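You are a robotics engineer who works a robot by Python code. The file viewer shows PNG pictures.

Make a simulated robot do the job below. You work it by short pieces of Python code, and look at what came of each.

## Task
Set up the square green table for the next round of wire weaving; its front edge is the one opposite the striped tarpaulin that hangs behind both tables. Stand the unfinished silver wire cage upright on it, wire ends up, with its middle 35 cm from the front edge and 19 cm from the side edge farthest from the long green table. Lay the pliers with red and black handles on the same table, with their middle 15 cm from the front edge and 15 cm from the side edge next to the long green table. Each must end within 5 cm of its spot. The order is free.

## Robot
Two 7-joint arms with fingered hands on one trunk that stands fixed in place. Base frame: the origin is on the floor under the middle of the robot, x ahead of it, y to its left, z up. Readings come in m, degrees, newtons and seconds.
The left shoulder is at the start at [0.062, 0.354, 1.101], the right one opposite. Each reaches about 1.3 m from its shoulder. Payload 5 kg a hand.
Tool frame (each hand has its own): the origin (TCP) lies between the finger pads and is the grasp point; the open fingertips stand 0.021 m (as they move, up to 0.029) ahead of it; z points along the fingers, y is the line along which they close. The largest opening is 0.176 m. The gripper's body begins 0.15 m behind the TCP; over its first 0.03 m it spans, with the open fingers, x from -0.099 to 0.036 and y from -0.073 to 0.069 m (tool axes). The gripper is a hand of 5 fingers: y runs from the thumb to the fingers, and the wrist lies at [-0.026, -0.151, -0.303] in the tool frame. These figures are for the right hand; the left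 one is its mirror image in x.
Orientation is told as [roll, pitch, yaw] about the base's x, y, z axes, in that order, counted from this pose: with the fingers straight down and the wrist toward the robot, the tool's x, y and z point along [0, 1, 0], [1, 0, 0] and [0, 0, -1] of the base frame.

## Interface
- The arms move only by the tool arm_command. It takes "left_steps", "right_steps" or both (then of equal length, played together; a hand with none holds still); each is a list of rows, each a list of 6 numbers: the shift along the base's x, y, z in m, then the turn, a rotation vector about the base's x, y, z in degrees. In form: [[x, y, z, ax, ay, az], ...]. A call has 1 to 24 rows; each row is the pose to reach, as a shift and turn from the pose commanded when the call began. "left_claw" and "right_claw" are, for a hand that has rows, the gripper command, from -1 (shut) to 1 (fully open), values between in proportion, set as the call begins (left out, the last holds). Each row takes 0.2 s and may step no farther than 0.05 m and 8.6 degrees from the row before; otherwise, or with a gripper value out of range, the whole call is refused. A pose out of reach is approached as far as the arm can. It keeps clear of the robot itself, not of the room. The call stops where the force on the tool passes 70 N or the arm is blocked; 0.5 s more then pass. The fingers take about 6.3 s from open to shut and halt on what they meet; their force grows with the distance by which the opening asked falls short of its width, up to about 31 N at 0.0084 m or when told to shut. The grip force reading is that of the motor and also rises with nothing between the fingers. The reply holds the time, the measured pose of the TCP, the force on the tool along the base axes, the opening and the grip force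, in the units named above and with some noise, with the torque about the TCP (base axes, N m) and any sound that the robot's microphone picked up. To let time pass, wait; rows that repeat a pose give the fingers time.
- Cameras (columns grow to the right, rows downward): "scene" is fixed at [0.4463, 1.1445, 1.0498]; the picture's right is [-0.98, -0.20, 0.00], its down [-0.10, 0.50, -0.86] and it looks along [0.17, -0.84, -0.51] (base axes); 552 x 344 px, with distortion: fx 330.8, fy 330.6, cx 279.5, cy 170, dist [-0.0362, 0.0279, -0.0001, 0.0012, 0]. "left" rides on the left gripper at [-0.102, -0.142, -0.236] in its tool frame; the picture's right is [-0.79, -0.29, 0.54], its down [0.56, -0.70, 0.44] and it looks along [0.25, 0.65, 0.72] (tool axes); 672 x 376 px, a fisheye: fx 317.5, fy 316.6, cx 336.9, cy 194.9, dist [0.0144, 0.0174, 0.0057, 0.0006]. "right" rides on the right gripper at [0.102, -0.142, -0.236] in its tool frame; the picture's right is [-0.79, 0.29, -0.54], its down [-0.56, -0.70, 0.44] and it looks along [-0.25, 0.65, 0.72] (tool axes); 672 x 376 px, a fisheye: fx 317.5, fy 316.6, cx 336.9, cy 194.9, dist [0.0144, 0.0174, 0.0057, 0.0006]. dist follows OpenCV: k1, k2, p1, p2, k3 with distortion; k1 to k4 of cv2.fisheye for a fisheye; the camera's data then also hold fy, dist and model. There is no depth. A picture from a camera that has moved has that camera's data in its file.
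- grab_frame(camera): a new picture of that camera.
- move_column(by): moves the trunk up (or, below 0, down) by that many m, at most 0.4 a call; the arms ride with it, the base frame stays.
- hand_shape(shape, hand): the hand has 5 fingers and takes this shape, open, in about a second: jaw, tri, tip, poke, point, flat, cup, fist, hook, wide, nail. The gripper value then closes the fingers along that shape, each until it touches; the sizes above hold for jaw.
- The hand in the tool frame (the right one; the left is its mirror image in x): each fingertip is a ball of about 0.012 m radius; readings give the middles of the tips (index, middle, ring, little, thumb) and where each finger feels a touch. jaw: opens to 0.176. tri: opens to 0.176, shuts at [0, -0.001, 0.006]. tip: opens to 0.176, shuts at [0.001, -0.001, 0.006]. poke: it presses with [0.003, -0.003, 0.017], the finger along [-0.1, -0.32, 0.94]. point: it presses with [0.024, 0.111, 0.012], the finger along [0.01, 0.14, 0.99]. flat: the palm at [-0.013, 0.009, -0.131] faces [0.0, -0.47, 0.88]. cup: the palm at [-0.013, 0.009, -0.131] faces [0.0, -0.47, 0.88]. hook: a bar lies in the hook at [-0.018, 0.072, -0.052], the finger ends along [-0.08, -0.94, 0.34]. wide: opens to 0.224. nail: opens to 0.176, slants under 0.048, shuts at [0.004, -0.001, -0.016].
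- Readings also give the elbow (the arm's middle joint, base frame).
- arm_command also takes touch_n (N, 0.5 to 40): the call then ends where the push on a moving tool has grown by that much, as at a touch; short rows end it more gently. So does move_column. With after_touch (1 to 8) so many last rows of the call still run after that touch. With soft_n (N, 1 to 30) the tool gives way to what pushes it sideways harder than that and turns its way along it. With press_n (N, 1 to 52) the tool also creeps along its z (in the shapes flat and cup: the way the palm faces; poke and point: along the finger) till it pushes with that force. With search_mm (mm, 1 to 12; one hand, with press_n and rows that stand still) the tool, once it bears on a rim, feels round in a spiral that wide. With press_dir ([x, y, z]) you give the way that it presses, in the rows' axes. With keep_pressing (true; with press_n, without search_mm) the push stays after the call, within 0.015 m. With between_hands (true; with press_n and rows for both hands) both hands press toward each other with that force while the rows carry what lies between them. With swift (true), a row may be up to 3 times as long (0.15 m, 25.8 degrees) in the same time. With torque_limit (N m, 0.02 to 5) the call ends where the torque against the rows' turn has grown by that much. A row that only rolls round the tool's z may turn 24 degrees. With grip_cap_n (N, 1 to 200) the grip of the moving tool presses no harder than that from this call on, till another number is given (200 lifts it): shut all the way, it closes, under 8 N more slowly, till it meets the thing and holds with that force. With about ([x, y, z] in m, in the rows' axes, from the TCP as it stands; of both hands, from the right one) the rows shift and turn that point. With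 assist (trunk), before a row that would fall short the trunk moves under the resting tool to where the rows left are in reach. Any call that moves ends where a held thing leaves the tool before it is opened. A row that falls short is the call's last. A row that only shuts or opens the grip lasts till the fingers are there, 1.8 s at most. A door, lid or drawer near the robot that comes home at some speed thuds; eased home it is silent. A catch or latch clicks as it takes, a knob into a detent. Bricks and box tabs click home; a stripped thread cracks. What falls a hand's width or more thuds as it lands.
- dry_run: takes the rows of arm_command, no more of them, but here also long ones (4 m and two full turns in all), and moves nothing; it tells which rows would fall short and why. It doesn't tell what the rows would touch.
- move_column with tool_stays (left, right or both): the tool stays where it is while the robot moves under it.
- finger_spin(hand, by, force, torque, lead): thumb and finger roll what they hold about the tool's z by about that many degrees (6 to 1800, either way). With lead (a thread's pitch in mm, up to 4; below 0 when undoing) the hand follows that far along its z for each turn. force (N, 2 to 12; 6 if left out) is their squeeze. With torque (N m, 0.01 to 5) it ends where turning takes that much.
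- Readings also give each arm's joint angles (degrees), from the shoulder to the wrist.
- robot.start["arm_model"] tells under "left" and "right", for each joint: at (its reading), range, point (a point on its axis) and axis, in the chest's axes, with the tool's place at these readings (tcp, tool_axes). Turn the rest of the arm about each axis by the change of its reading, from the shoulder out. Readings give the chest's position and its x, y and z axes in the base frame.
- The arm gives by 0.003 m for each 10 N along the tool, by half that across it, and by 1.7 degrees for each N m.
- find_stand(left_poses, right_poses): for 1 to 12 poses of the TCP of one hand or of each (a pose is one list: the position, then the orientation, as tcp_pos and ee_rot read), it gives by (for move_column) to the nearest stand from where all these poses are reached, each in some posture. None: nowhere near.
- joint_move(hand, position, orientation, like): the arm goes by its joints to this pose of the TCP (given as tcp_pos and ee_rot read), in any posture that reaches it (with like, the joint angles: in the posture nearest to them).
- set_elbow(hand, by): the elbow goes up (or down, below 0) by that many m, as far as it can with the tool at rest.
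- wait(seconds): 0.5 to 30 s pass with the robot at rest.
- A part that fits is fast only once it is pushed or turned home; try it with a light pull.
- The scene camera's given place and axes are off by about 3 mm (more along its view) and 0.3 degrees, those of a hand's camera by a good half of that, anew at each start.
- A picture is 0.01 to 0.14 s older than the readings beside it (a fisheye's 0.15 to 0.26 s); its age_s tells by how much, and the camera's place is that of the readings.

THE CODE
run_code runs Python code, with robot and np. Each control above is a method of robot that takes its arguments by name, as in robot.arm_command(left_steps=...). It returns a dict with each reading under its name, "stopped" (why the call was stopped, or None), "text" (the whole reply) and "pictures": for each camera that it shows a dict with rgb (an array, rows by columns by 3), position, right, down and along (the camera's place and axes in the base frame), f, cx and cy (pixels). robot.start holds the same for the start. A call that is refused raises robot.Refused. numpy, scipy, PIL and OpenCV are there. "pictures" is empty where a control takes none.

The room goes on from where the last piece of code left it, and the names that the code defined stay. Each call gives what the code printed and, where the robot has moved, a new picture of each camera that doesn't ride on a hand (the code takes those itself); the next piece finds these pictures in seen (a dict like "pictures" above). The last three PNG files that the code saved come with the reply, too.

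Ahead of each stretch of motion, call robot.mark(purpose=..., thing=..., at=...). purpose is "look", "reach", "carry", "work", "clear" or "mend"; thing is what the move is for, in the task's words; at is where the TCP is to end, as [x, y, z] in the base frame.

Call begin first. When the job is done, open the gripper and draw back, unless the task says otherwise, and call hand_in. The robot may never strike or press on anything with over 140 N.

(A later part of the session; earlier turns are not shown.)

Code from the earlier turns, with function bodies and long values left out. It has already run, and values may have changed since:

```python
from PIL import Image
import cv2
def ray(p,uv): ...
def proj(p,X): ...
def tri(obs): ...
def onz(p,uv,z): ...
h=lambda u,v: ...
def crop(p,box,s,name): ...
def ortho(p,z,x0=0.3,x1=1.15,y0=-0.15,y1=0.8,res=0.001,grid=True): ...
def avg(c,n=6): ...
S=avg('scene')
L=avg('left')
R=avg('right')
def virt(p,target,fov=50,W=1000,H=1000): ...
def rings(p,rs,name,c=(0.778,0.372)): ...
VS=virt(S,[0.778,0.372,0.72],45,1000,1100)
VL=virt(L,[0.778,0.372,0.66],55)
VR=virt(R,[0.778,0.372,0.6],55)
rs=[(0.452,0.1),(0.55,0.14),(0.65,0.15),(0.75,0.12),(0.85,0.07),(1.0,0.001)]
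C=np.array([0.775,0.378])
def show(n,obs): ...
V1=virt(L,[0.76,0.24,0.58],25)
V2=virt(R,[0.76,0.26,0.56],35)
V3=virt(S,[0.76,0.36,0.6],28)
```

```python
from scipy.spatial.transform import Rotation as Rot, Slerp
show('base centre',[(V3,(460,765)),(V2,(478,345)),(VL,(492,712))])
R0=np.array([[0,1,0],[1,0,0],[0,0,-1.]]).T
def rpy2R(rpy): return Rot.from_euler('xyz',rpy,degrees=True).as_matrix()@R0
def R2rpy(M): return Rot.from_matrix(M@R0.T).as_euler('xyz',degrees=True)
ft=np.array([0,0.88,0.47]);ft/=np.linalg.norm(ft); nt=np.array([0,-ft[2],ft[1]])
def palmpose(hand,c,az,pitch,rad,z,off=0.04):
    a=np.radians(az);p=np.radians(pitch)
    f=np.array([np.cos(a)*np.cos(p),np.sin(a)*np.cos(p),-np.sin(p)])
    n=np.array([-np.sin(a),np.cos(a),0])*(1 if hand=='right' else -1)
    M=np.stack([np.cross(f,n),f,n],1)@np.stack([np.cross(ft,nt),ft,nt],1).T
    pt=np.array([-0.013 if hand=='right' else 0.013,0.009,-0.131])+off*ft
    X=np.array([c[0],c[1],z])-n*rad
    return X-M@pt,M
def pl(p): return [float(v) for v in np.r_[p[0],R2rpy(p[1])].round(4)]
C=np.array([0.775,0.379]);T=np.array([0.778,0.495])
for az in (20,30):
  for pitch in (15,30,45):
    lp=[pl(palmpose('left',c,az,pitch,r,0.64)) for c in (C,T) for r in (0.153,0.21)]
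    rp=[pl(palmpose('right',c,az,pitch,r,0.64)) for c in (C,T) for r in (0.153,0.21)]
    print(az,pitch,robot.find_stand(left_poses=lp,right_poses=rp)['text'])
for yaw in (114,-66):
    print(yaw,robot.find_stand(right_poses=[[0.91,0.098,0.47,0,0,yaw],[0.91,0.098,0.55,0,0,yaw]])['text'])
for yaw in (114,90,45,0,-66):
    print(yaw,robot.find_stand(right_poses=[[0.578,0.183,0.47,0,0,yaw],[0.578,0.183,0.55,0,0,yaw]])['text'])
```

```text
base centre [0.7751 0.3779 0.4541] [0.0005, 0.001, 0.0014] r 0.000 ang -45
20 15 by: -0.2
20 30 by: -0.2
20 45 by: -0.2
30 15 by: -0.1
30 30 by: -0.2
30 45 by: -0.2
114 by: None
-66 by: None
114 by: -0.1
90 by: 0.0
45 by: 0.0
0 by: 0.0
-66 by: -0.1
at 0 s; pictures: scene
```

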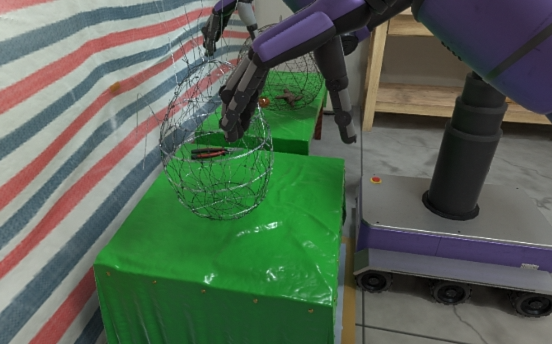

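```python
def gpose(yaw,lean,roll=0):
    # lean about tool y (closing axis), roll about tool x
    return rpy2R([0,0,yaw])@Rot.from_euler('x',roll,degrees=True).as_matrix()@Rot.from_euler('y',lean,degrees=True).as_matrix()
G=np.array([0.91,0.098,0.47])
for hand in ('right','left'):
  for yaw,sg in ((114,-1),(100,-1),(-66,1)):
    for lean in (0,10,20,30,40):
        M=gpose(yaw,sg*lean)
        w=G+M@np.array([-0.026 if hand=='right' else 0.026,-0.151,-0.303])
        print(hand,yaw,lean,w.round(2),robot.find_stand(**{hand+'_poses':[pl((G,M)),pl((G+[0,0,0.08],M))]})['text'])
```

```text
right 114 0 [ 1.   -0.03  0.77] by: None
right 114 10 [ 0.95 -0.05  0.77] by: -0.2
right 114 20 [ 0.9  -0.07  0.76] by: -0.2
right 114 30 [ 0.85 -0.09  0.75] by: -0.2
right 114 40 [ 0.81 -0.11  0.72] by: -0.2
right 100 0 [ 0.96 -0.05  0.77] by: -0.2
right 100 10 [ 0.91 -0.06  0.77] by: -0.2
right 100 20 [ 0.86 -0.06  0.76] by: -0.2
right 100 30 [ 0.81 -0.07  0.75] by: -0.2
right 100 40 [ 0.76 -0.08  0.72] by: -0.2
right -66 0 [0.82 0.23 0.77] by: None
right -66 10 [0.78 0.2  0.76] by: -0.2
right -66 20 [0.73 0.18 0.75] by: -0.2
right -66 30 [0.69 0.17 0.72] by: -0.2
right -66 40 [0.65 0.15 0.69] by: -0.2
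left 114 0 [ 0.95 -0.05  0.77] by: None
left 114 10 [ 0.9  -0.07  0.76] by: -0.2
left 114 20 [ 0.85 -0.09  0.75] by: None
left 114 30 [ 0.81 -0.11  0.72] by: None
left 114 40 [ 0.78 -0.13  0.69] by: None
left 100 0 [ 0.91 -0.06  0.77] by: -0.2
left 100 10 [ 0.86 -0.06  0.76] by: -0.2
left 100 20 [ 0.81 -0.07  0.75] by: None
left 100 30 [ 0.76 -0.08  0.72] by: None
left 100 40 [ 0.72 -0.09  0.69] by: None
left -66 0 [0.87 0.25 0.77] by: -0.2
left -66 10 [0.82 0.22 0.77] by: -0.2
left -66 20 [0.78 0.2  0.76] by: -0.1
left -66 30 [0.73 0.18 0.75] by: 0.0
left -66 40 [0.69 0.16 0.72] by: 0.0
at 0 s; pictures: scene
```

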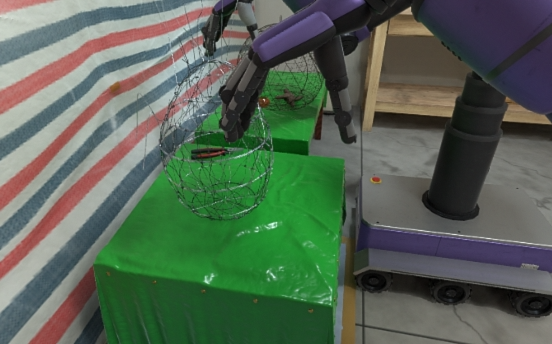

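```python
B=np.array([0.75,-0.38,0.667])
VB=virt(S,B,24);VB2=virt(R,[0.78,-0.3,0.62],60)
Image.fromarray(VB['rgb']).save('a.png');Image.fromarray(VB2['rgb']).save('b.png')
st=robot.start
def cur(hand,s=None):
    s=s or st
    return np.array(s[hand+'_tcp_pos']),rpy2R(s[hand+'_ee_rot'])
def row(p0,p1): return [float(v) for v in np.r_[p1[0]-p0[0],Rot.from_matrix(p1[1]@p0[1].T).as_rotvec(degrees=True)]]
r=robot.dry_run(right_steps=[row(cur('right'),palmpose('right',C,30,30,0.21,0.64))],left_steps=[row(cur('left'),palmpose('left',C,30,30,0.21,0.64))])
print(r)
```

```text
{'stopped': None, 'text': 'every row is in reach\nleft fingertips at the last pose, as now bent (base frame): [[0.796, 0.545, 0.609], [0.784, 0.537, 0.583], [0.766, 0.534, 0.559], [0.728, 0.543, 0.545], [0.704, 0.384, 0.689]]\nright fingertips at the last pose, as now bent (base frame): [[0.93, 0.315, 0.609], [0.917, 0.309, 0.583], [0.906, 0.295, 0.559], [0.894, 0.257, 0.545], [0.745, 0.317, 0.689]]', 'every row is in reach': '', 'left fingertips at the last pose, as now bent (base frame)': [[0.796, 0.545, 0.609], [0.784, 0.537, 0.583], [0.766, 0.534, 0.559], [0.728, 0.543, 0.545], [0.704, 0.384, 0.689]], 'right fingertips at the last pose, as now bent (base frame)': [[0.93, 0.315, 0.609], [0.917, 0.309, 0.583], [0.906, 0.295, 0.559], [0.894, 0.257, 0.545], [0.745, 0.317, 0.689]], 'pictures': {}}
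at 0 s; pictures: scene, a.png, b.png
```

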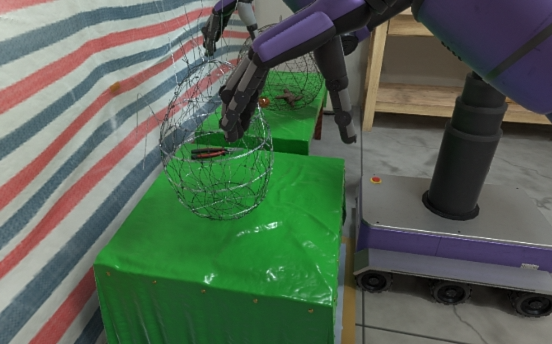

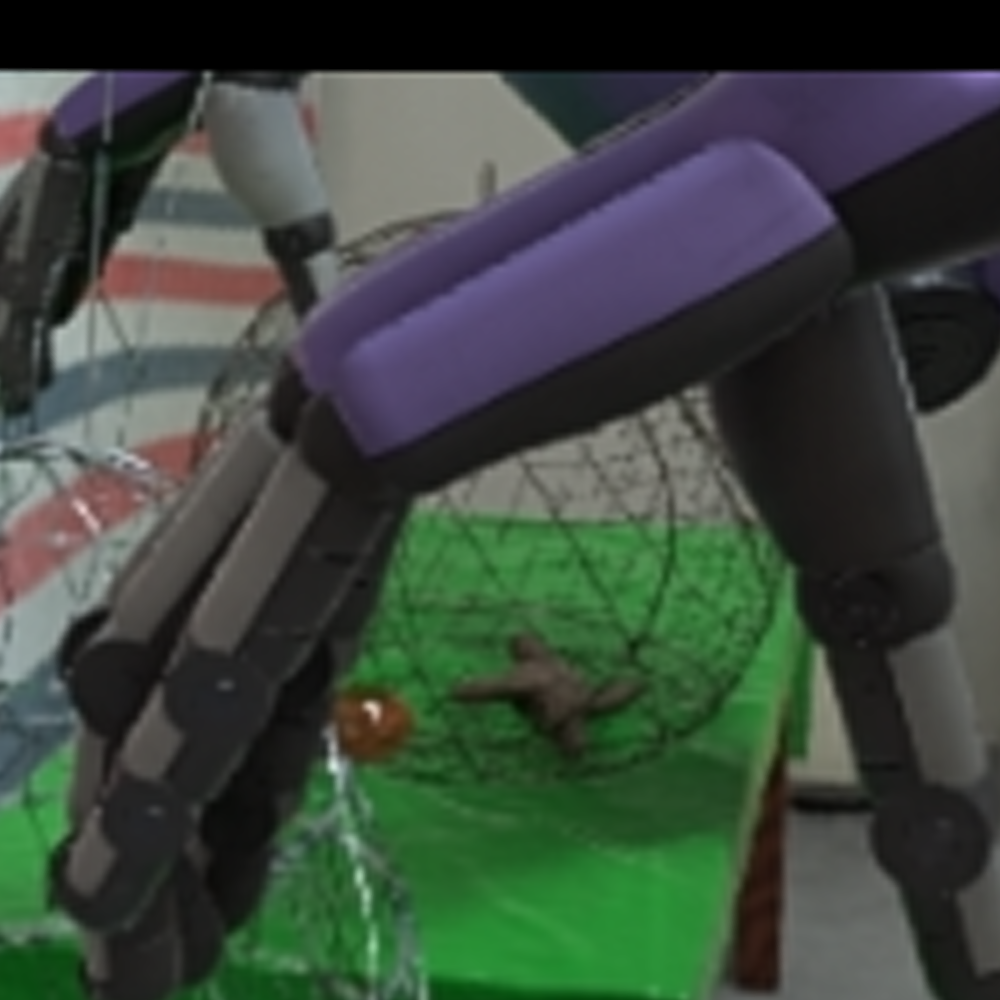

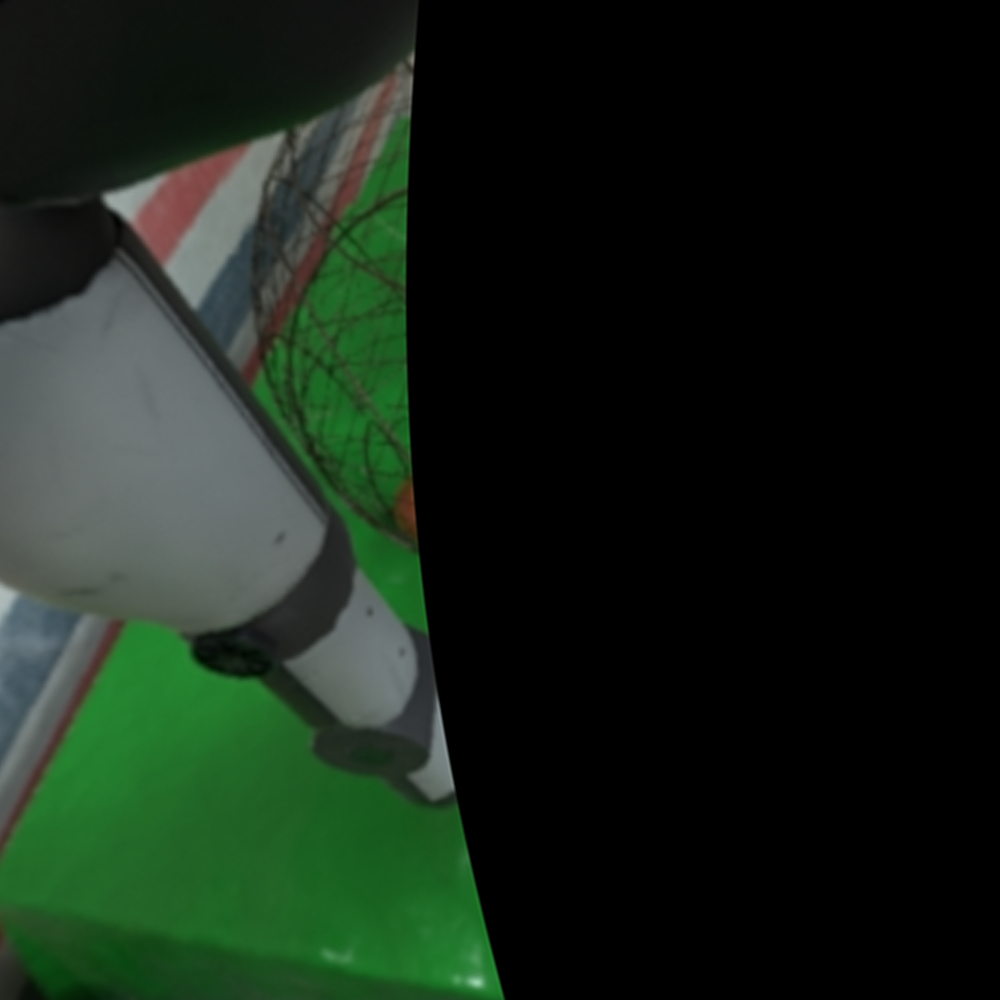

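```python
from scipy.optimize import least_squares
obs=[(VB,q) for q in [(780,590),(740,680),(640,755),(500,782),(380,770),(195,450),(240,330),(340,245),(450,212)]]+[(VB2,q) for q in [(290,130),(260,220),(252,280),(270,380),(320,480),(410,548)]]
rays=[ray(*o) for o in obs]
s=least_squares(lambda v:[np.linalg.norm(np.cross(v[:3]-o,d))-v[3] for o,d in rays],[.75,-.4,.66,.2]);print(s.x,s.fun.round(3))
BALL=s.x
show('orange',[(VB,(372,722)),(VB2,(425,505))])
AM=robot.start['arm_model']
def fk(hand,q,s):
    m=AM[hand];Rm=np.eye(3);t=np.zeros(3);pts=[]
    for i in range(7):
        p=np.array(m['point'][i]);a=np.array(m['axis'][i]);a/=np.linalg.norm(a)
        pts.append(Rm@p+t)
        Ri=Rot.from_rotvec(a*np.radians(q[i]-m['at'][i])).as_matrix()
        t=t+Rm@(p-Ri@p);Rm=Rm@Ri
    A=np.array(s['chest axes']).T;c=np.array(s['chest position'])
    return c+A@(Rm@np.array(m['tcp'])+t),A@Rm@np.array(m['tool_axes']).T,np.array([c+A@p for p in pts])
def ik(hand,pose,q0,s,w=0.002):
    rg=np.array(AM[hand]['range'])
    def f(q):
        p,M,_=fk(hand,q,s)
        return np.r_[(p-pose[0])*10,Rot.from_matrix(M@pose[1].T).as_rotvec()*3,w*np.radians(q-q0)*10]
    r=least_squares(f,np.clip(q0,rg[:,0]+.01,rg[:,1]-.01),bounds=(rg[:,0],rg[:,1]))
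    return r.x,np.linalg.norm(r.fun[:3])/10
def segd(a,b,c):
    t=np.clip((c-a)@(b-a)/((b-a)@(b-a)),0,1);return np.linalg.norm(a+t*(b-a)-c)
def interp(p0,p1,t):
    return p0[0]+(p1[0]-p0[0])*t,Rot.from_rotvec(Rot.from_matrix(p1[1]@p0[1].T).as_rotvec()*t).as_matrix()@p0[1]
def sim(hand,poses,s,q=None,every=1):
    q=np.array(s[hand+'_joint angles']) if q is None else q
    for i,p in enumerate(poses):
        q,e=ik(hand,p,q,s);_,_,pts=fk(hand,q,s)
        if i%every==every-1: print(hand,i,q.round(0),'err %.3f'%e,'elb',pts[3].round(2),'wr',pts[5].round(2),'ball %.3f'%(min(segd(pts[1],pts[3],BALL[:3]),segd(pts[3],pts[5],BALL[:3]))-BALL[3]))
    return q
for hd in ('left','right'):
    print(fk(hd,st[hd+'_joint angles'],st)[0],st[hd+'_tcp_pos'])
    p1=palmpose(hd,C,25,25,0.21,0.64);p2=palmpose(hd,C,25,25,0.15,0.64);p3=palmpose(hd,T,25,25,0.15,0.64)
    sim(hd,[interp(cur(hd),p1,t) for t in np.linspace(0.125,1,8)]+[p2,p3],st)
    print(robot.dry_run(**{hd+'_steps':[row(cur(hd),p) for p in (p1,p2,p3)]})['text'])
```

```text
[ 0.77355054 -0.48111393  0.64419467  0.21394936] [ 0.002  0.006 -0.001 -0.008 -0.     0.005  0.005 -0.001 -0.007 -0.
 -0.001  0.    -0.001  0.002 -0.002]
orange [ 0.8512 -0.3895  0.4979] [0.0065, 0.0065] r 0.772 ang -84
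[0.52445963 0.59125463 0.807687  ] [0.535, 0.5927, 0.8005]
left 0 [ -2.  52.  32. 135.  59. -88.  31.] err 0.000 elb [0.03 0.76 0.8 ] wr [0.39 0.63 1.07] ball 0.973
left 1 [ -1.  45.  30. 133.  56. -85.  37.] err 0.000 elb [0.03 0.72 0.76] wr [0.4  0.64 1.03] ball 0.973
left 2 [ -1.  38.  29. 132.  52. -80.  43.] err 0.000 elb [0.03 0.67 0.72] wr [0.4  0.65 0.99] ball 0.973
left 3 [ -0.  30.  28. 130.  49. -76.  48.] err 0.000 elb [0.02 0.62 0.68] wr [0.41 0.64 0.94] ball 0.973
left 4 [  0.  22.  27. 128.  45. -71.  53.] err 0.000 elb [0.02 0.56 0.65] wr [0.41 0.63 0.89] ball 0.973
left 5 [  1.  14.  27. 126.  41. -65.  58.] err 0.000 elb [0.02 0.49 0.62] wr [0.41 0.6  0.84] ball 0.944
left 6 [  2.   5.  26. 123.  37. -59.  62.] err 0.000 elb [0.03 0.41 0.6 ] wr [0.42 0.57 0.79] ball 0.900
left 7 [  3.  -4.  27. 119.  34. -53.  66.] err 0.000 elb [0.04 0.33 0.6 ] wr [0.43 0.54 0.74] ball 0.847
left 8 [  5.  -9.  23. 119.  27. -52.  67.] err 0.000 elb [0.06 0.29 0.6 ] wr [0.46 0.48 0.74] ball 0.791
left 9 [  7.   1.  30. 113.  38. -54.  65.] err 0.000 elb [0.08 0.38 0.6 ] wr [0.46 0.6  0.74] ball 0.881
every row is in reach
left fingertips at the last pose, as now bent (base frame): [[0.841, 0.605, 0.618], [0.83, 0.599, 0.591], [0.814, 0.599, 0.566], [0.778, 0.612, 0.549], [0.73, 0.45, 0.684]]
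[ 0.84889132 -0.04794     0.81081999] [0.8584, -0.0476, 0.799]
right 0 [  59.    1.  -35.   94.   14. -101.   45.] err 0.000 elb [ 0.46 -0.34  0.8 ] wr [ 0.71 -0.07  1.08] ball 0.162
right 1 [ 55.  -2. -32.  94.  15. -96.  50.] err 0.000 elb [ 0.44 -0.32  0.77] wr [ 0.71 -0.07  1.05] ball 0.178
right 2 [ 50.  -4. -29.  93.  16. -90.  54.] err 0.000 elb [ 0.41 -0.3   0.74] wr [ 0.71 -0.07  1.01] ball 0.195
right 3 [ 46.  -7. -27.  92.  17. -83.  58.] err 0.000 elb [ 0.38 -0.28  0.72] wr [ 0.71 -0.07  0.97] ball 0.211
right 4 [ 41. -10. -25.  90.  18. -75.  60.] err 0.000 elb [ 0.35 -0.25  0.7 ] wr [ 0.71 -0.05  0.92] ball 0.227
right 5 [ 37. -13. -23.  87.  20. -65.  62.] err 0.000 elb [ 0.31 -0.23  0.69] wr [ 0.7  -0.04  0.86] ball 0.243
right 6 [ 33. -16. -22.  82.  23. -55.  62.] err 0.000 elb [ 0.28 -0.2   0.68] wr [ 0.69 -0.01  0.8 ] ball 0.261
right 7 [ 30. -19. -21.  76.  28. -44.  61.] err 0.000 elb [ 0.26 -0.18  0.68] wr [0.68 0.02 0.74] ball 0.284
right 8 [ 29. -23. -23.  74.  23. -42.  63.] err 0.000 elb [ 0.25 -0.15  0.68] wr [0.65 0.07 0.74] ball 0.336
right 9 [ 42. -23. -40.  57.  18. -29.  87.] err 0.000 elb [ 0.33 -0.14  0.73] wr [0.65 0.19 0.74] ball 0.352
every row is in reach
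right fingertips at the last pose, as now bent (base frame): [[0.903, 0.474, 0.618], [0.892, 0.469, 0.591], [0.882, 0.457, 0.566], [0.868, 0.421, 0.549], [0.714, 0.488, 0.684]]
at 0 s; pictures: scene
```

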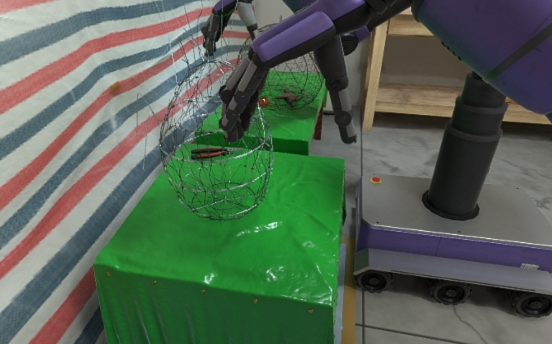

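```python
AZ,PI,ZC=25,25,0.65
pre={hd:palmpose(hd,C,AZ,PI,0.20,ZC) for hd in ('left','right')}
robot.mark(purpose='reach',thing='unfinished silver wire cage',at=[float(v) for v in pre['right'][0]])
st=robot.hand_shape(shape='flat',hand='left')
st=robot.hand_shape(shape='flat',hand='right')
print(st['text'])
for t in st['right_fingertips']:
    d=np.array(t)-[-0.013,0.009,-0.131];print(round(d[0],3),round(d@ft,3),round(d@nt,3))
def snap(cs=('left','right'),s=2):
    out={}
    for c in cs:
        p=robot.grab_frame(camera=c)['pictures'][c];out[c]=p
        im=Image.fromarray(p['rgb']); im.resize((im.width*s,im.height*s),Image.LANCZOS).save(f'{c}.png')
    return out
Q=snap()
```

```text
t: 1.8
left_tcp_pos: [0.5343, 0.5931, 0.8015]
left_ee_rot: [0.2, 0.3, 0.1]
left_contact_force: [-0.3, -0.3, 0.1]
left_moment: [0.02, 0.01, -0.01]
left_width: 0.0
left_grip_force: 0.0
left_shape: flat
left_fingertips: [[-0.0208, 0.1722, -0.0471], [0.0193, 0.1853, -0.0337], [0.0564, 0.1701, -0.0429], [0.0948, 0.1309, -0.0607], [-0.0714, 0.0992, -0.0832]]
left_joint angles: [-4.5, 56.4, 36.0, 139.3, 61.4, -92.6, 24.8]
left_elbow: [0.028, 0.7836, 0.8437]
right_tcp_pos: [0.8587, -0.0478, 0.7991]
right_ee_rot: [0.1, -0.1, -0.3]
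right_contact_force: [0.5, -0.9, 0.3]
right_moment: [0.05, -0.03, -0.04]
right_width: 0.1679
right_grip_force: 0.1
right_shape: flat
right_fingertips: [[0.0199, 0.1643, -0.0367], [-0.0193, 0.178, -0.0261], [-0.0561, 0.1659, -0.0359], [-0.0927, 0.1255, -0.0548], [0.0791, 0.095, -0.0803]]
right_joint angles: [62.2, 3.5, -38.4, 97.3, 12.2, -106.6, 40.7]
right_elbow: [0.4775, -0.364, 0.8202]
trunk travel left (down, up): [-0.262, 0.539]
chest position: [0.0592, -0.0007, 1.1026]
chest axes: [[0.9837, -0.0002, -0.18], [0.0002, 1.0, -0.0001], [0.18, 0.0, 0.9837]]
0.033 0.181 0.01
-0.006 0.198 0.013
-0.043 0.183 0.01
-0.08 0.139 0.012
0.092 0.1 0.004
at 2 s; pictures: scene, left.png, right.png
```

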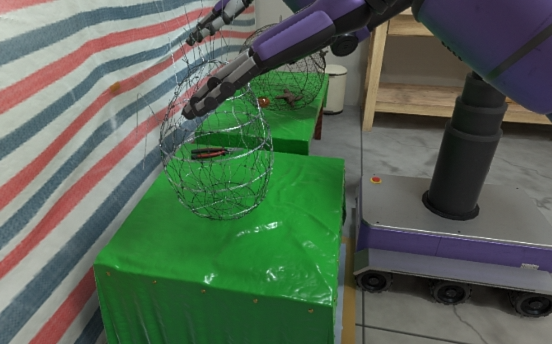

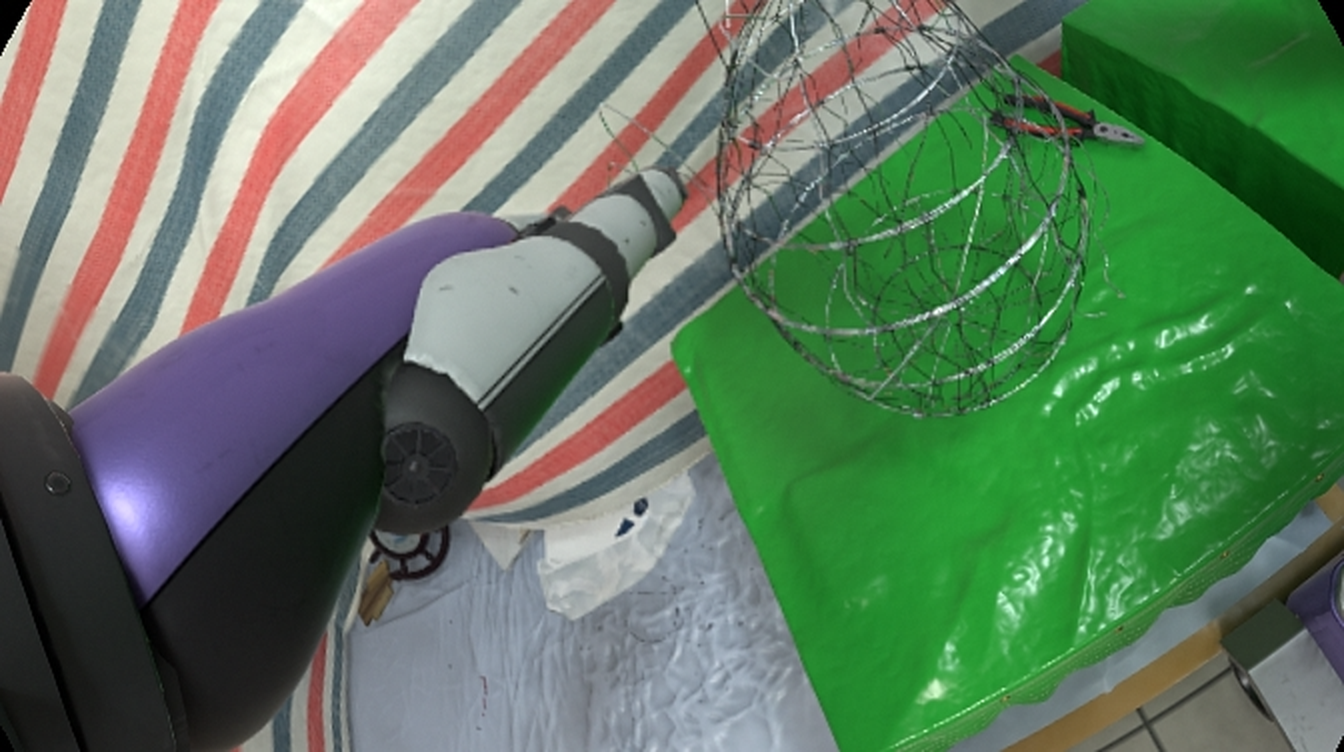

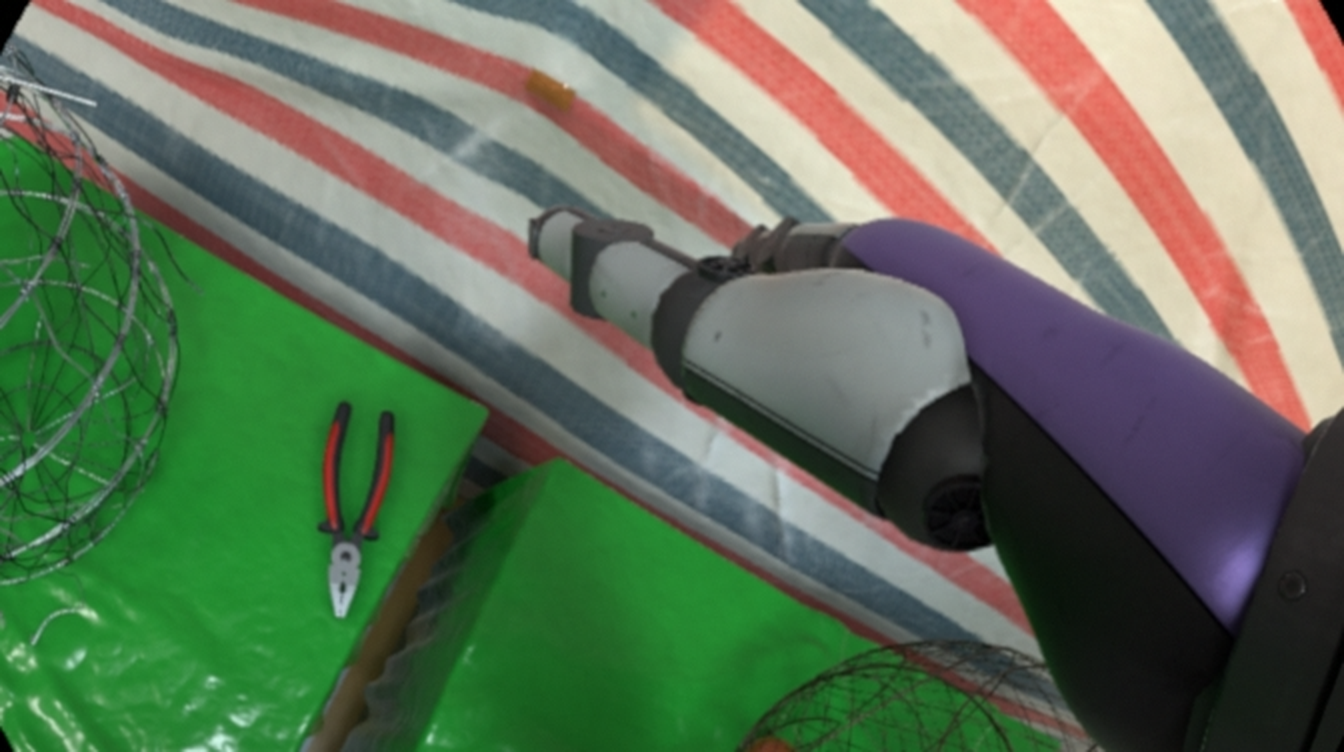

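```python
OFF=0.055;ZC=0.645
pre={hd:palmpose(hd,C,AZ,PI,0.195,ZC,OFF) for hd in ('left','right')}
def ease(n):
    t=np.linspace(0,1,n+1)[1:];return 0.35*t+0.65*(3*t*t-2*t**3)
prof=lambda z:np.interp(z,[0.452,0.5,0.55,0.6,0.68,0.75,0.8,0.87,1.1],[0.1,0.128,0.145,0.153,0.15,0.128,0.105,0.11,0.14])
W=np.array([[0.8832,0.532,0.8281],[0.9024,0.549,0.7414],[0.8473,0.5546,0.7988],[0.854,0.58,0.745],[0.8605,0.6052,0.6866]])
def clear(hd,poses,c,tips=None):
    sg=1 if hd=='right' else -1
    pts=np.array(list(tips if tips is not None else st[hd+'_fingertips'])+[[sg*.102,-.142,-.236],[-sg*.013,.009,-.131],[0,-.09,-.15]])
    for p in poses:
        X=p[0]+pts@p[1].T
        print(hd,'cage %.3f'%(np.hypot(*(X[:,:2]-c).T)-prof(X[:,2])).min(),'wires %.3f'%np.linalg.norm(X[:,None]-(W+np.r_[c-C,0]),axis=2).min(),'zmin %.3f'%X[:,2].min(),'xmax %.3f'%X[:,0].max())
paths={hd:[interp(cur(hd),pre[hd],t) for t in ease(16)] for hd in pre}
for hd in pre:
    clear(hd,paths[hd][1::2],C)
extra={hd:[palmpose(hd,C,AZ,PI,0.15,ZC,OFF),palmpose(hd,C,AZ,PI,0.15,ZC+.025,OFF)]+[palmpose(hd,C+(T-C)*t,AZ,PI,0.15,ZC+.025,OFF) for t in (.33,.66,1.05)]+[palmpose(hd,T,AZ,PI,0.15,ZC-.005,OFF)] for hd in pre}
print(robot.dry_run(**{hd+'_steps':[row(cur(hd),p) for p in paths[hd]+extra[hd]] for hd in pre})['text'])
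```

```text
left cage 0.081 wires 0.135 zmin 0.826 xmax 0.732
left cage 0.077 wires 0.116 zmin 0.807 xmax 0.749
left cage 0.082 wires 0.101 zmin 0.766 xmax 0.766
left cage 0.094 wires 0.091 zmin 0.710 xmax 0.781
left cage 0.106 wires 0.081 zmin 0.652 xmax 0.793
left cage 0.093 wires 0.065 zmin 0.599 xmax 0.801
left cage 0.072 wires 0.069 zmin 0.558 xmax 0.807
left cage 0.051 wires 0.083 zmin 0.535 xmax 0.812
right cage 0.192 wires 0.493 zmin 0.810 xmax 1.033
right cage 0.185 wires 0.468 zmin 0.783 xmax 1.027
right cage 0.180 wires 0.438 zmin 0.741 xmax 1.018
right cage 0.178 wires 0.406 zmin 0.692 xmax 1.007
right cage 0.164 wires 0.375 zmin 0.639 xmax 0.994
right cage 0.121 wires 0.348 zmin 0.592 xmax 0.983
right cage 0.074 wires 0.328 zmin 0.557 xmax 0.975
right cage 0.047 wires 0.312 zmin 0.537 xmax 0.970
every row is in reach
left fingertips at the last pose, as now bent (base frame): [[0.83, 0.689, 0.617], [0.832, 0.684, 0.573], [0.803, 0.67, 0.546], [0.753, 0.645, 0.53], [0.784, 0.664, 0.696]]
right fingertips at the last pose, as now bent (base frame): [[0.953, 0.423, 0.618], [0.951, 0.424, 0.575], [0.927, 0.409, 0.548], [0.874, 0.387, 0.532], [0.911, 0.396, 0.705]]
at 2 s; pictures: scene
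```

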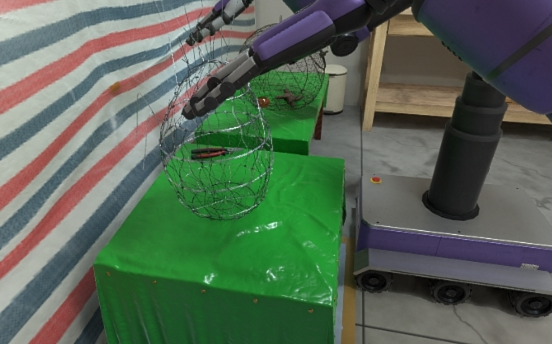

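```python
cmd={hd:cur(hd,robot.start) for hd in ('left','right')}
def go(paths,**kw):
    global st
    a={hd+'_steps':[row(cmd[hd],p) for p in ps] for hd,ps in paths.items()}
    st=robot.arm_command(**a,**kw)
    for hd,ps in paths.items():
        cmd[hd]=ps[-1] if (st['stopped'] is None and 'press_n' not in kw) else cur(hd)
    print(st['text'])
    return st
go(paths)
for hd in pre: print(pl(pre[hd]))
Q=snap()
```

```text
t: 5.7
left_tcp_pos: [0.7463, 0.4477, 0.6582]
left_ee_rot: [-77.5, 21.9, 55.8]
left_contact_force: [0.9, 0.0, 0.9]
left_moment: [0.1, 0.1, -0.03]
left_width: 0.0
left_grip_force: 0.2
left_shape: flat
left_fingertips: [[-0.0209, 0.1685, -0.0438], [0.0193, 0.1853, -0.0337], [0.0584, 0.1698, -0.0422], [0.0957, 0.1325, -0.0638], [-0.0714, 0.0992, -0.0832]]
left_joint angles: [-3.3, 7.4, 16.6, 123.6, 27.3, -46.2, 85.4]
left_elbow: [-0.0144, 0.4291, 0.6109]
right_tcp_pos: [0.8133, 0.3115, 0.6571]
right_ee_rot: [77.7, 21.7, -5.8]
right_contact_force: [0.3, -0.6, 1.8]
right_moment: [-0.1, 0.0, 0.02]
right_width: 0.0
right_grip_force: 0.1
right_shape: flat
right_fingertips: [[0.0202, 0.168, -0.0427], [-0.019, 0.1863, -0.034], [-0.0571, 0.1713, -0.042], [-0.0944, 0.1285, -0.0585], [0.0712, 0.0983, -0.0827]]
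right_touch: [-, -, -, -, [0.0484, 0.0497, -0.096]]
right_joint angles: [40.2, -1.8, -47.6, 81.3, 25.8, -35.3, 96.1]
right_elbow: [0.3383, -0.3107, 0.6846]
left joints allow a turn about the tool's z of: [340.0, -110.0]
right joints allow a turn about the tool's z of: [110.0, -90.0]
trunk travel left (down, up): [-0.262, 0.539]
chest position: [0.0591, -0.0008, 1.103]
chest axes: [[0.9837, -0.0002, -0.1795], [0.0002, 1.0, 0.0], [0.1795, 0.0, 0.9837]]
[0.7472, 0.449, 0.6573, -77.61, 21.8872, 55.511]
[0.8108, 0.3127, 0.6573, 77.61, 21.8872, -5.511]
at 6 s; pictures: scene, left.png, right.png
```

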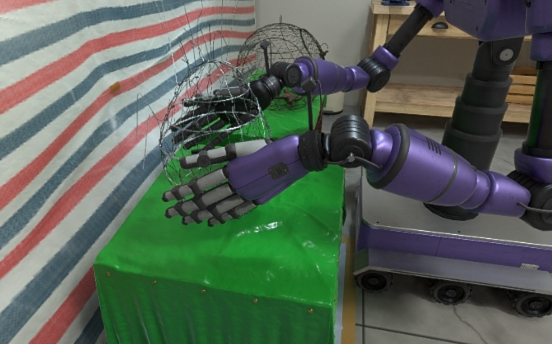

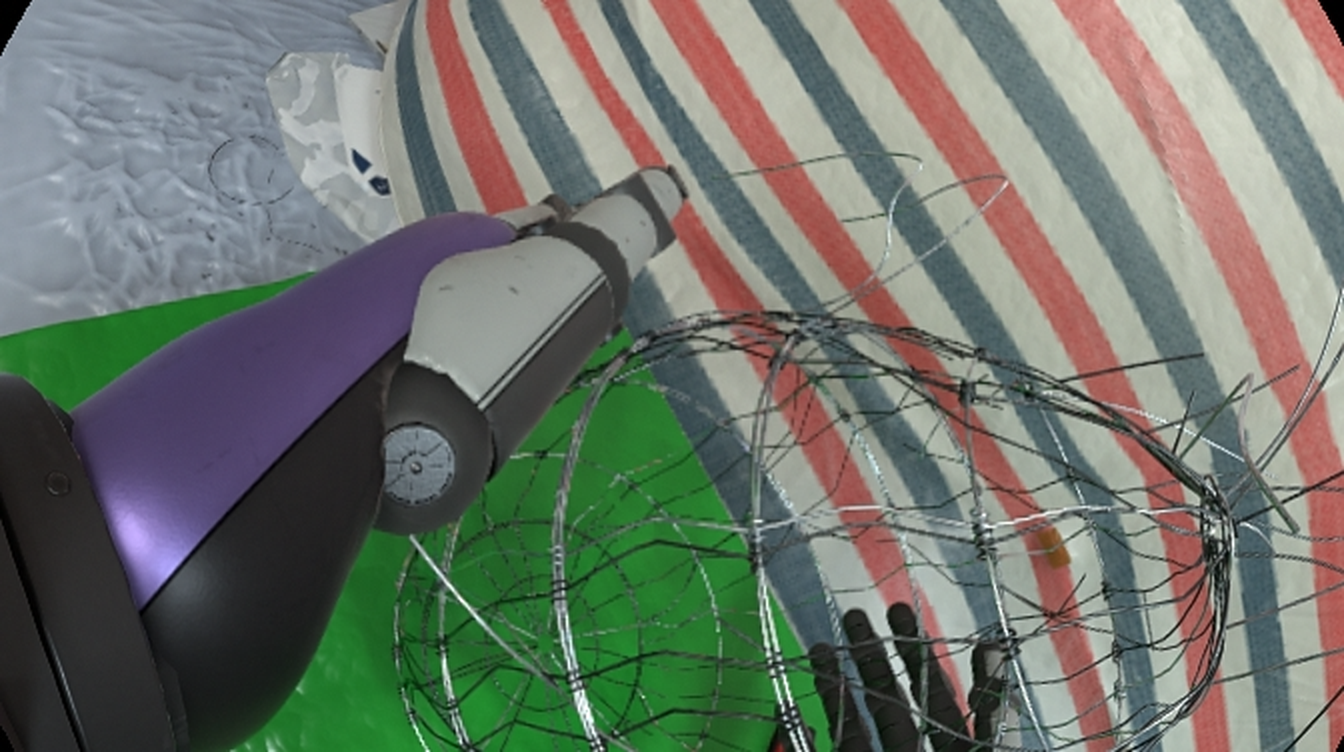

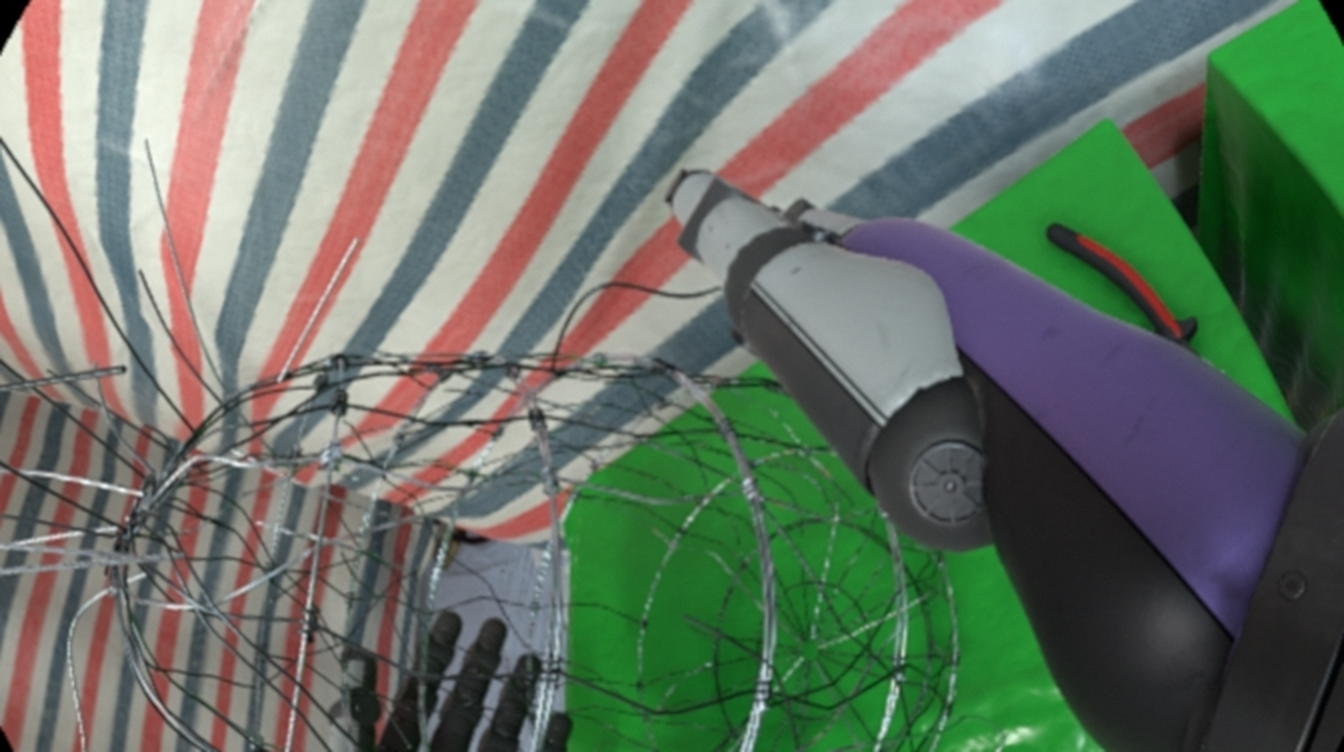

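```python
L1,R1=Q['left'],Q['right']
p,M=cur('right');X=p+M@np.array([0.0484,0.0497,-0.096]);d=X[:2]-C;print(X,np.hypot(*d),np.degrees(np.arctan2(d[1],d[0])),proj(R1,X)*2,proj(VR,X))
print(proj(R1,[0.7751,0.3779,0.4541])*2,proj(L1,[0.7751,0.3779,0.4541])*2)
show('wire',[(R1,h(610,285)),(VR,(788,480))]);show('wire',[(R1,h(720,290)),(VR,(808,603))])
show('wire2',[(R1,h(355,240)),(VR,(790,296))])
show('wire3',[(R1,h(610,285)),(VR,(600,500))])
r=robot.grab_frame(camera='right');print(r['text'])
A=virt(R1,[0.8,0.32,0.66],80);Bv=virt(L1,[0.76,0.42,0.68],80)
rs=[(0.452,0.1),(0.59,0.15),(0.675,0.15),(0.76,0.122),(0.86,0.06)]
rings(A,rs,'a.png',C);rings(Bv,rs,'b.png',C)
```

```text
[0.87572313 0.221244   0.70166295] 0.1871686540660563 -57.442820503665395 [[728.13052032 275.92298025]] [[810.78891177 610.00314494]]
[[803.50395565 646.89801989]] [[542.32079254 644.83575577]]
wire [0.8765 0.2604 0.7316] [0.0041, 0.0041] r 0.156 ang -49
wire [0.8779 0.2287 0.6964] [0.0015, 0.0015] r 0.182 ang -56
wire2 [0.8545 0.2699 0.8258] [0.0007, 0.0007] r 0.135 ang -54
wire3 [0.7855 0.1966 0.8014] [0.0203, 0.0203] r 0.183 ang -87
taken
at 6 s; pictures: a.png, b.png
```

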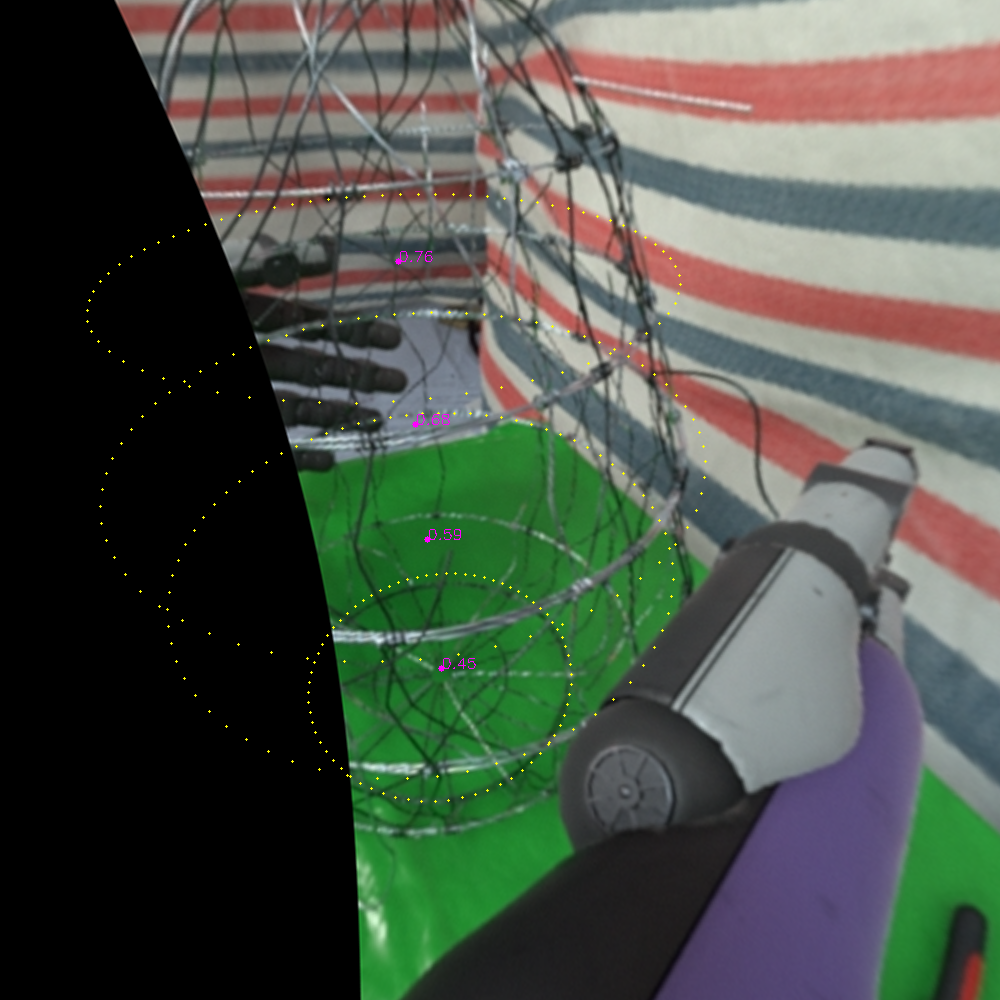

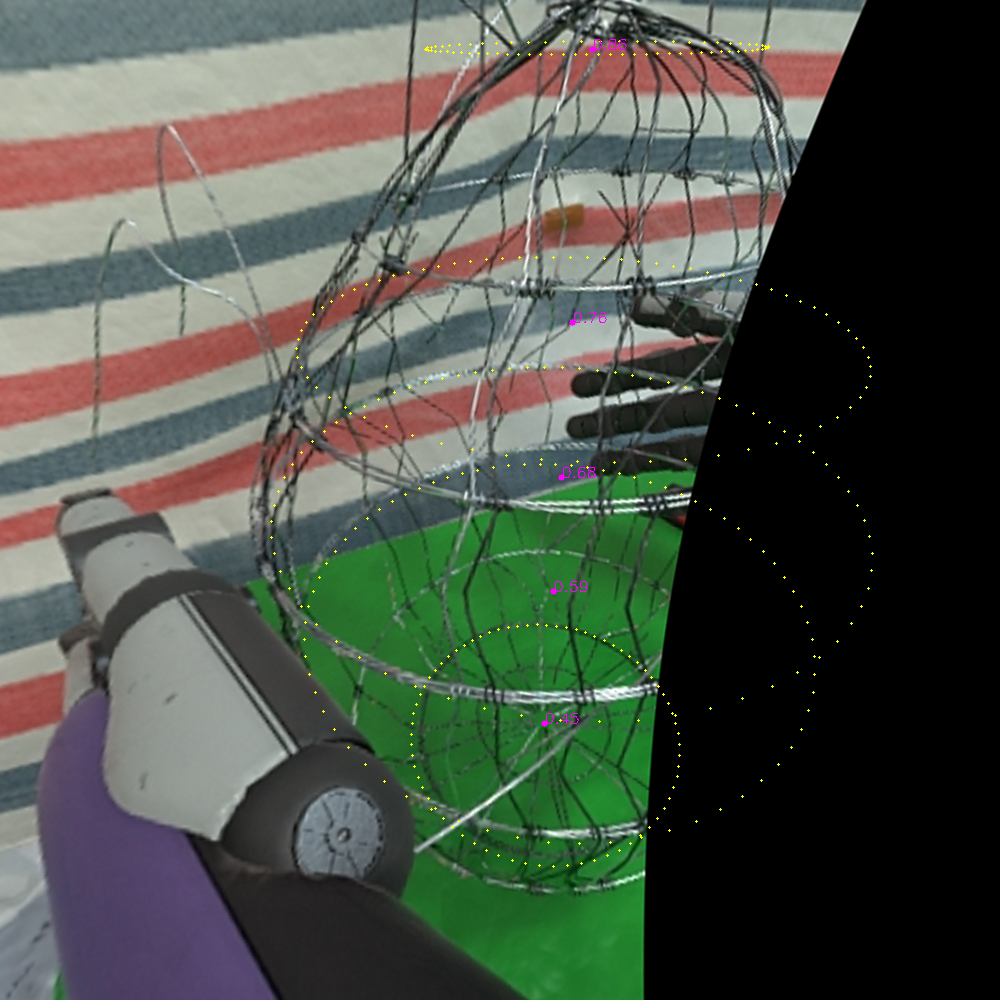

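```python
ka=[(680,485),(580,585),(390,640),(600,372),(543,403),(375,435),(515,168),(570,158),(635,555),(400,770),(520,755)]
kr=[(745,612),(690,688),(600,728),(768,370),(755,495),(600,630),(715,395),(660,440),(600,465),(770,425),(675,590),(695,238),(668,700),(460,740),(620,748)]
for a in ka:
    best=sorted(kr,key=lambda b:tri([(A,a),(VR,b)])[1][0])[:2]
    for b in best: show(f'{a}{b}',[(A,a),(VR,b)])
show('white end',[(Bv,(415,850)),(VL,(330,785))])
show('white root',[(Bv,(590,715)),(VL,(470,705))])
show('knot',[(Bv,(395,267)),(VL,(325,355))])
show('knot',[(Bv,(480,500)),(VL,(395,552))])
show('knot',[(Bv,(495,693)),(VL,(380,685))])
show('knot',[(Bv,(292,410)),(VL,(238,445))])
V4=virt(L1,[0.7,0.46,0.6],60);V5=virt(L,[0.7,0.46,0.6],30)
Image.fromarray(V4['rgb']).save('a.png');Image.fromarray(V5['rgb']).save('b.png')
S1=avg('scene',3)
Image.fromarray(virt(S1,[0.778,0.372,0.72],45,1000,1100)['rgb']).save('c.png')
```

```text
(680, 485)(675, 590) [0.8126 0.2162 0.7427] [0.0012, 0.0012] r 0.167 ang -77
(680, 485)(755, 495) [0.9002 0.3134 0.6472] [0.0035, 0.0035] r 0.141 ang -28
(580, 585)(600, 630) [0.7937 0.2321 0.6919] [0.0012, 0.0012] r 0.148 ang -83
(580, 585)(460, 740) [0.7289 0.1402 0.8172] [0.0058, 0.0058] r 0.243 ang -101
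(390, 640)(460, 740) [0.7234 0.1584 0.7865] [0.0032, 0.0032] r 0.227 ang -103
(390, 640)(600, 728) [0.7347 0.1232 0.8447] [0.0199, 0.0199] r 0.259 ang -99
(600, 372)(660, 440) [0.8275 0.287  0.7405] [0.0002, 0.0002] r 0.106 ang -60
(600, 372)(460, 740) [0.7276 0.1354 0.8351] [0.0035, 0.0035] r 0.248 ang -101
(543, 403)(600, 465) [0.8024 0.2838 0.7342] [0.0002, 0.0002] r 0.099 ang -74
(543, 403)(695, 238) [1.0961 0.8733 0.347 ] [0.002, 0.002] r 0.589 ang 57
(375, 435)(460, 740) [0.7227 0.1413 0.8278] [0.0026, 0.0026] r 0.243 ang -102
(375, 435)(600, 728) [0.737  0.1335 0.8362] [0.0183, 0.0183] r 0.248 ang -99
(515, 168)(460, 740) [0.7252 0.1341 0.8434] [0.0006, 0.0006] r 0.250 ang -101
(515, 168)(600, 465) [0.7701 0.2181 0.825 ] [0.0076, 0.0076] r 0.161 ang -92
(570, 158)(460, 740) [0.726  0.1332 0.844 ] [0.0016, 0.0016] r 0.251 ang -101
(570, 158)(600, 465) [0.774  0.215  0.8269] [0.0028, 0.0028] r 0.164 ang -90
(635, 555)(675, 590) [0.8376 0.2595 0.6649] [0.0012, 0.0012] r 0.135 ang -62
(635, 555)(600, 728) [0.7631 0.1606 0.7808] [0.0048, 0.0048] r 0.219 ang -93
(400, 770)(460, 740) [0.7261 0.219  0.6382] [0.0056, 0.0056] r 0.167 ang -107
(400, 770)(695, 238) [0.7038 0.0027 1.0718] [0.0091, 0.0091] r 0.383 ang -101
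(520, 755)(755, 495) [ 0.6393 -0.0546  1.2011] [0.0033, 0.0033] r 0.454 ang -107
(520, 755)(675, 590) [ 0.5907 -0.158   1.4239] [0.0046, 0.0046] r 0.568 ang -109
white end [0.6131 0.497  0.6809] [0.0014, 0.0014] r 0.200 ang 144
white root [0.6447 0.4275 0.6643] [0.0008, 0.0008] r 0.139 ang 160
knot [0.7495 0.4617 0.7972] [0.0013, 0.0013] r 0.087 ang 107
knot [0.6881 0.4506 0.7334] [0.0031, 0.0031] r 0.113 ang 141
knot [0.6331 0.468  0.7109] [0.0012, 0.0012] r 0.168 ang 148
knot [0.7717 0.5069 0.7392] [0.0007, 0.0007] r 0.128 ang 91
at 6 s; pictures: a.png, b.png, c.png
```

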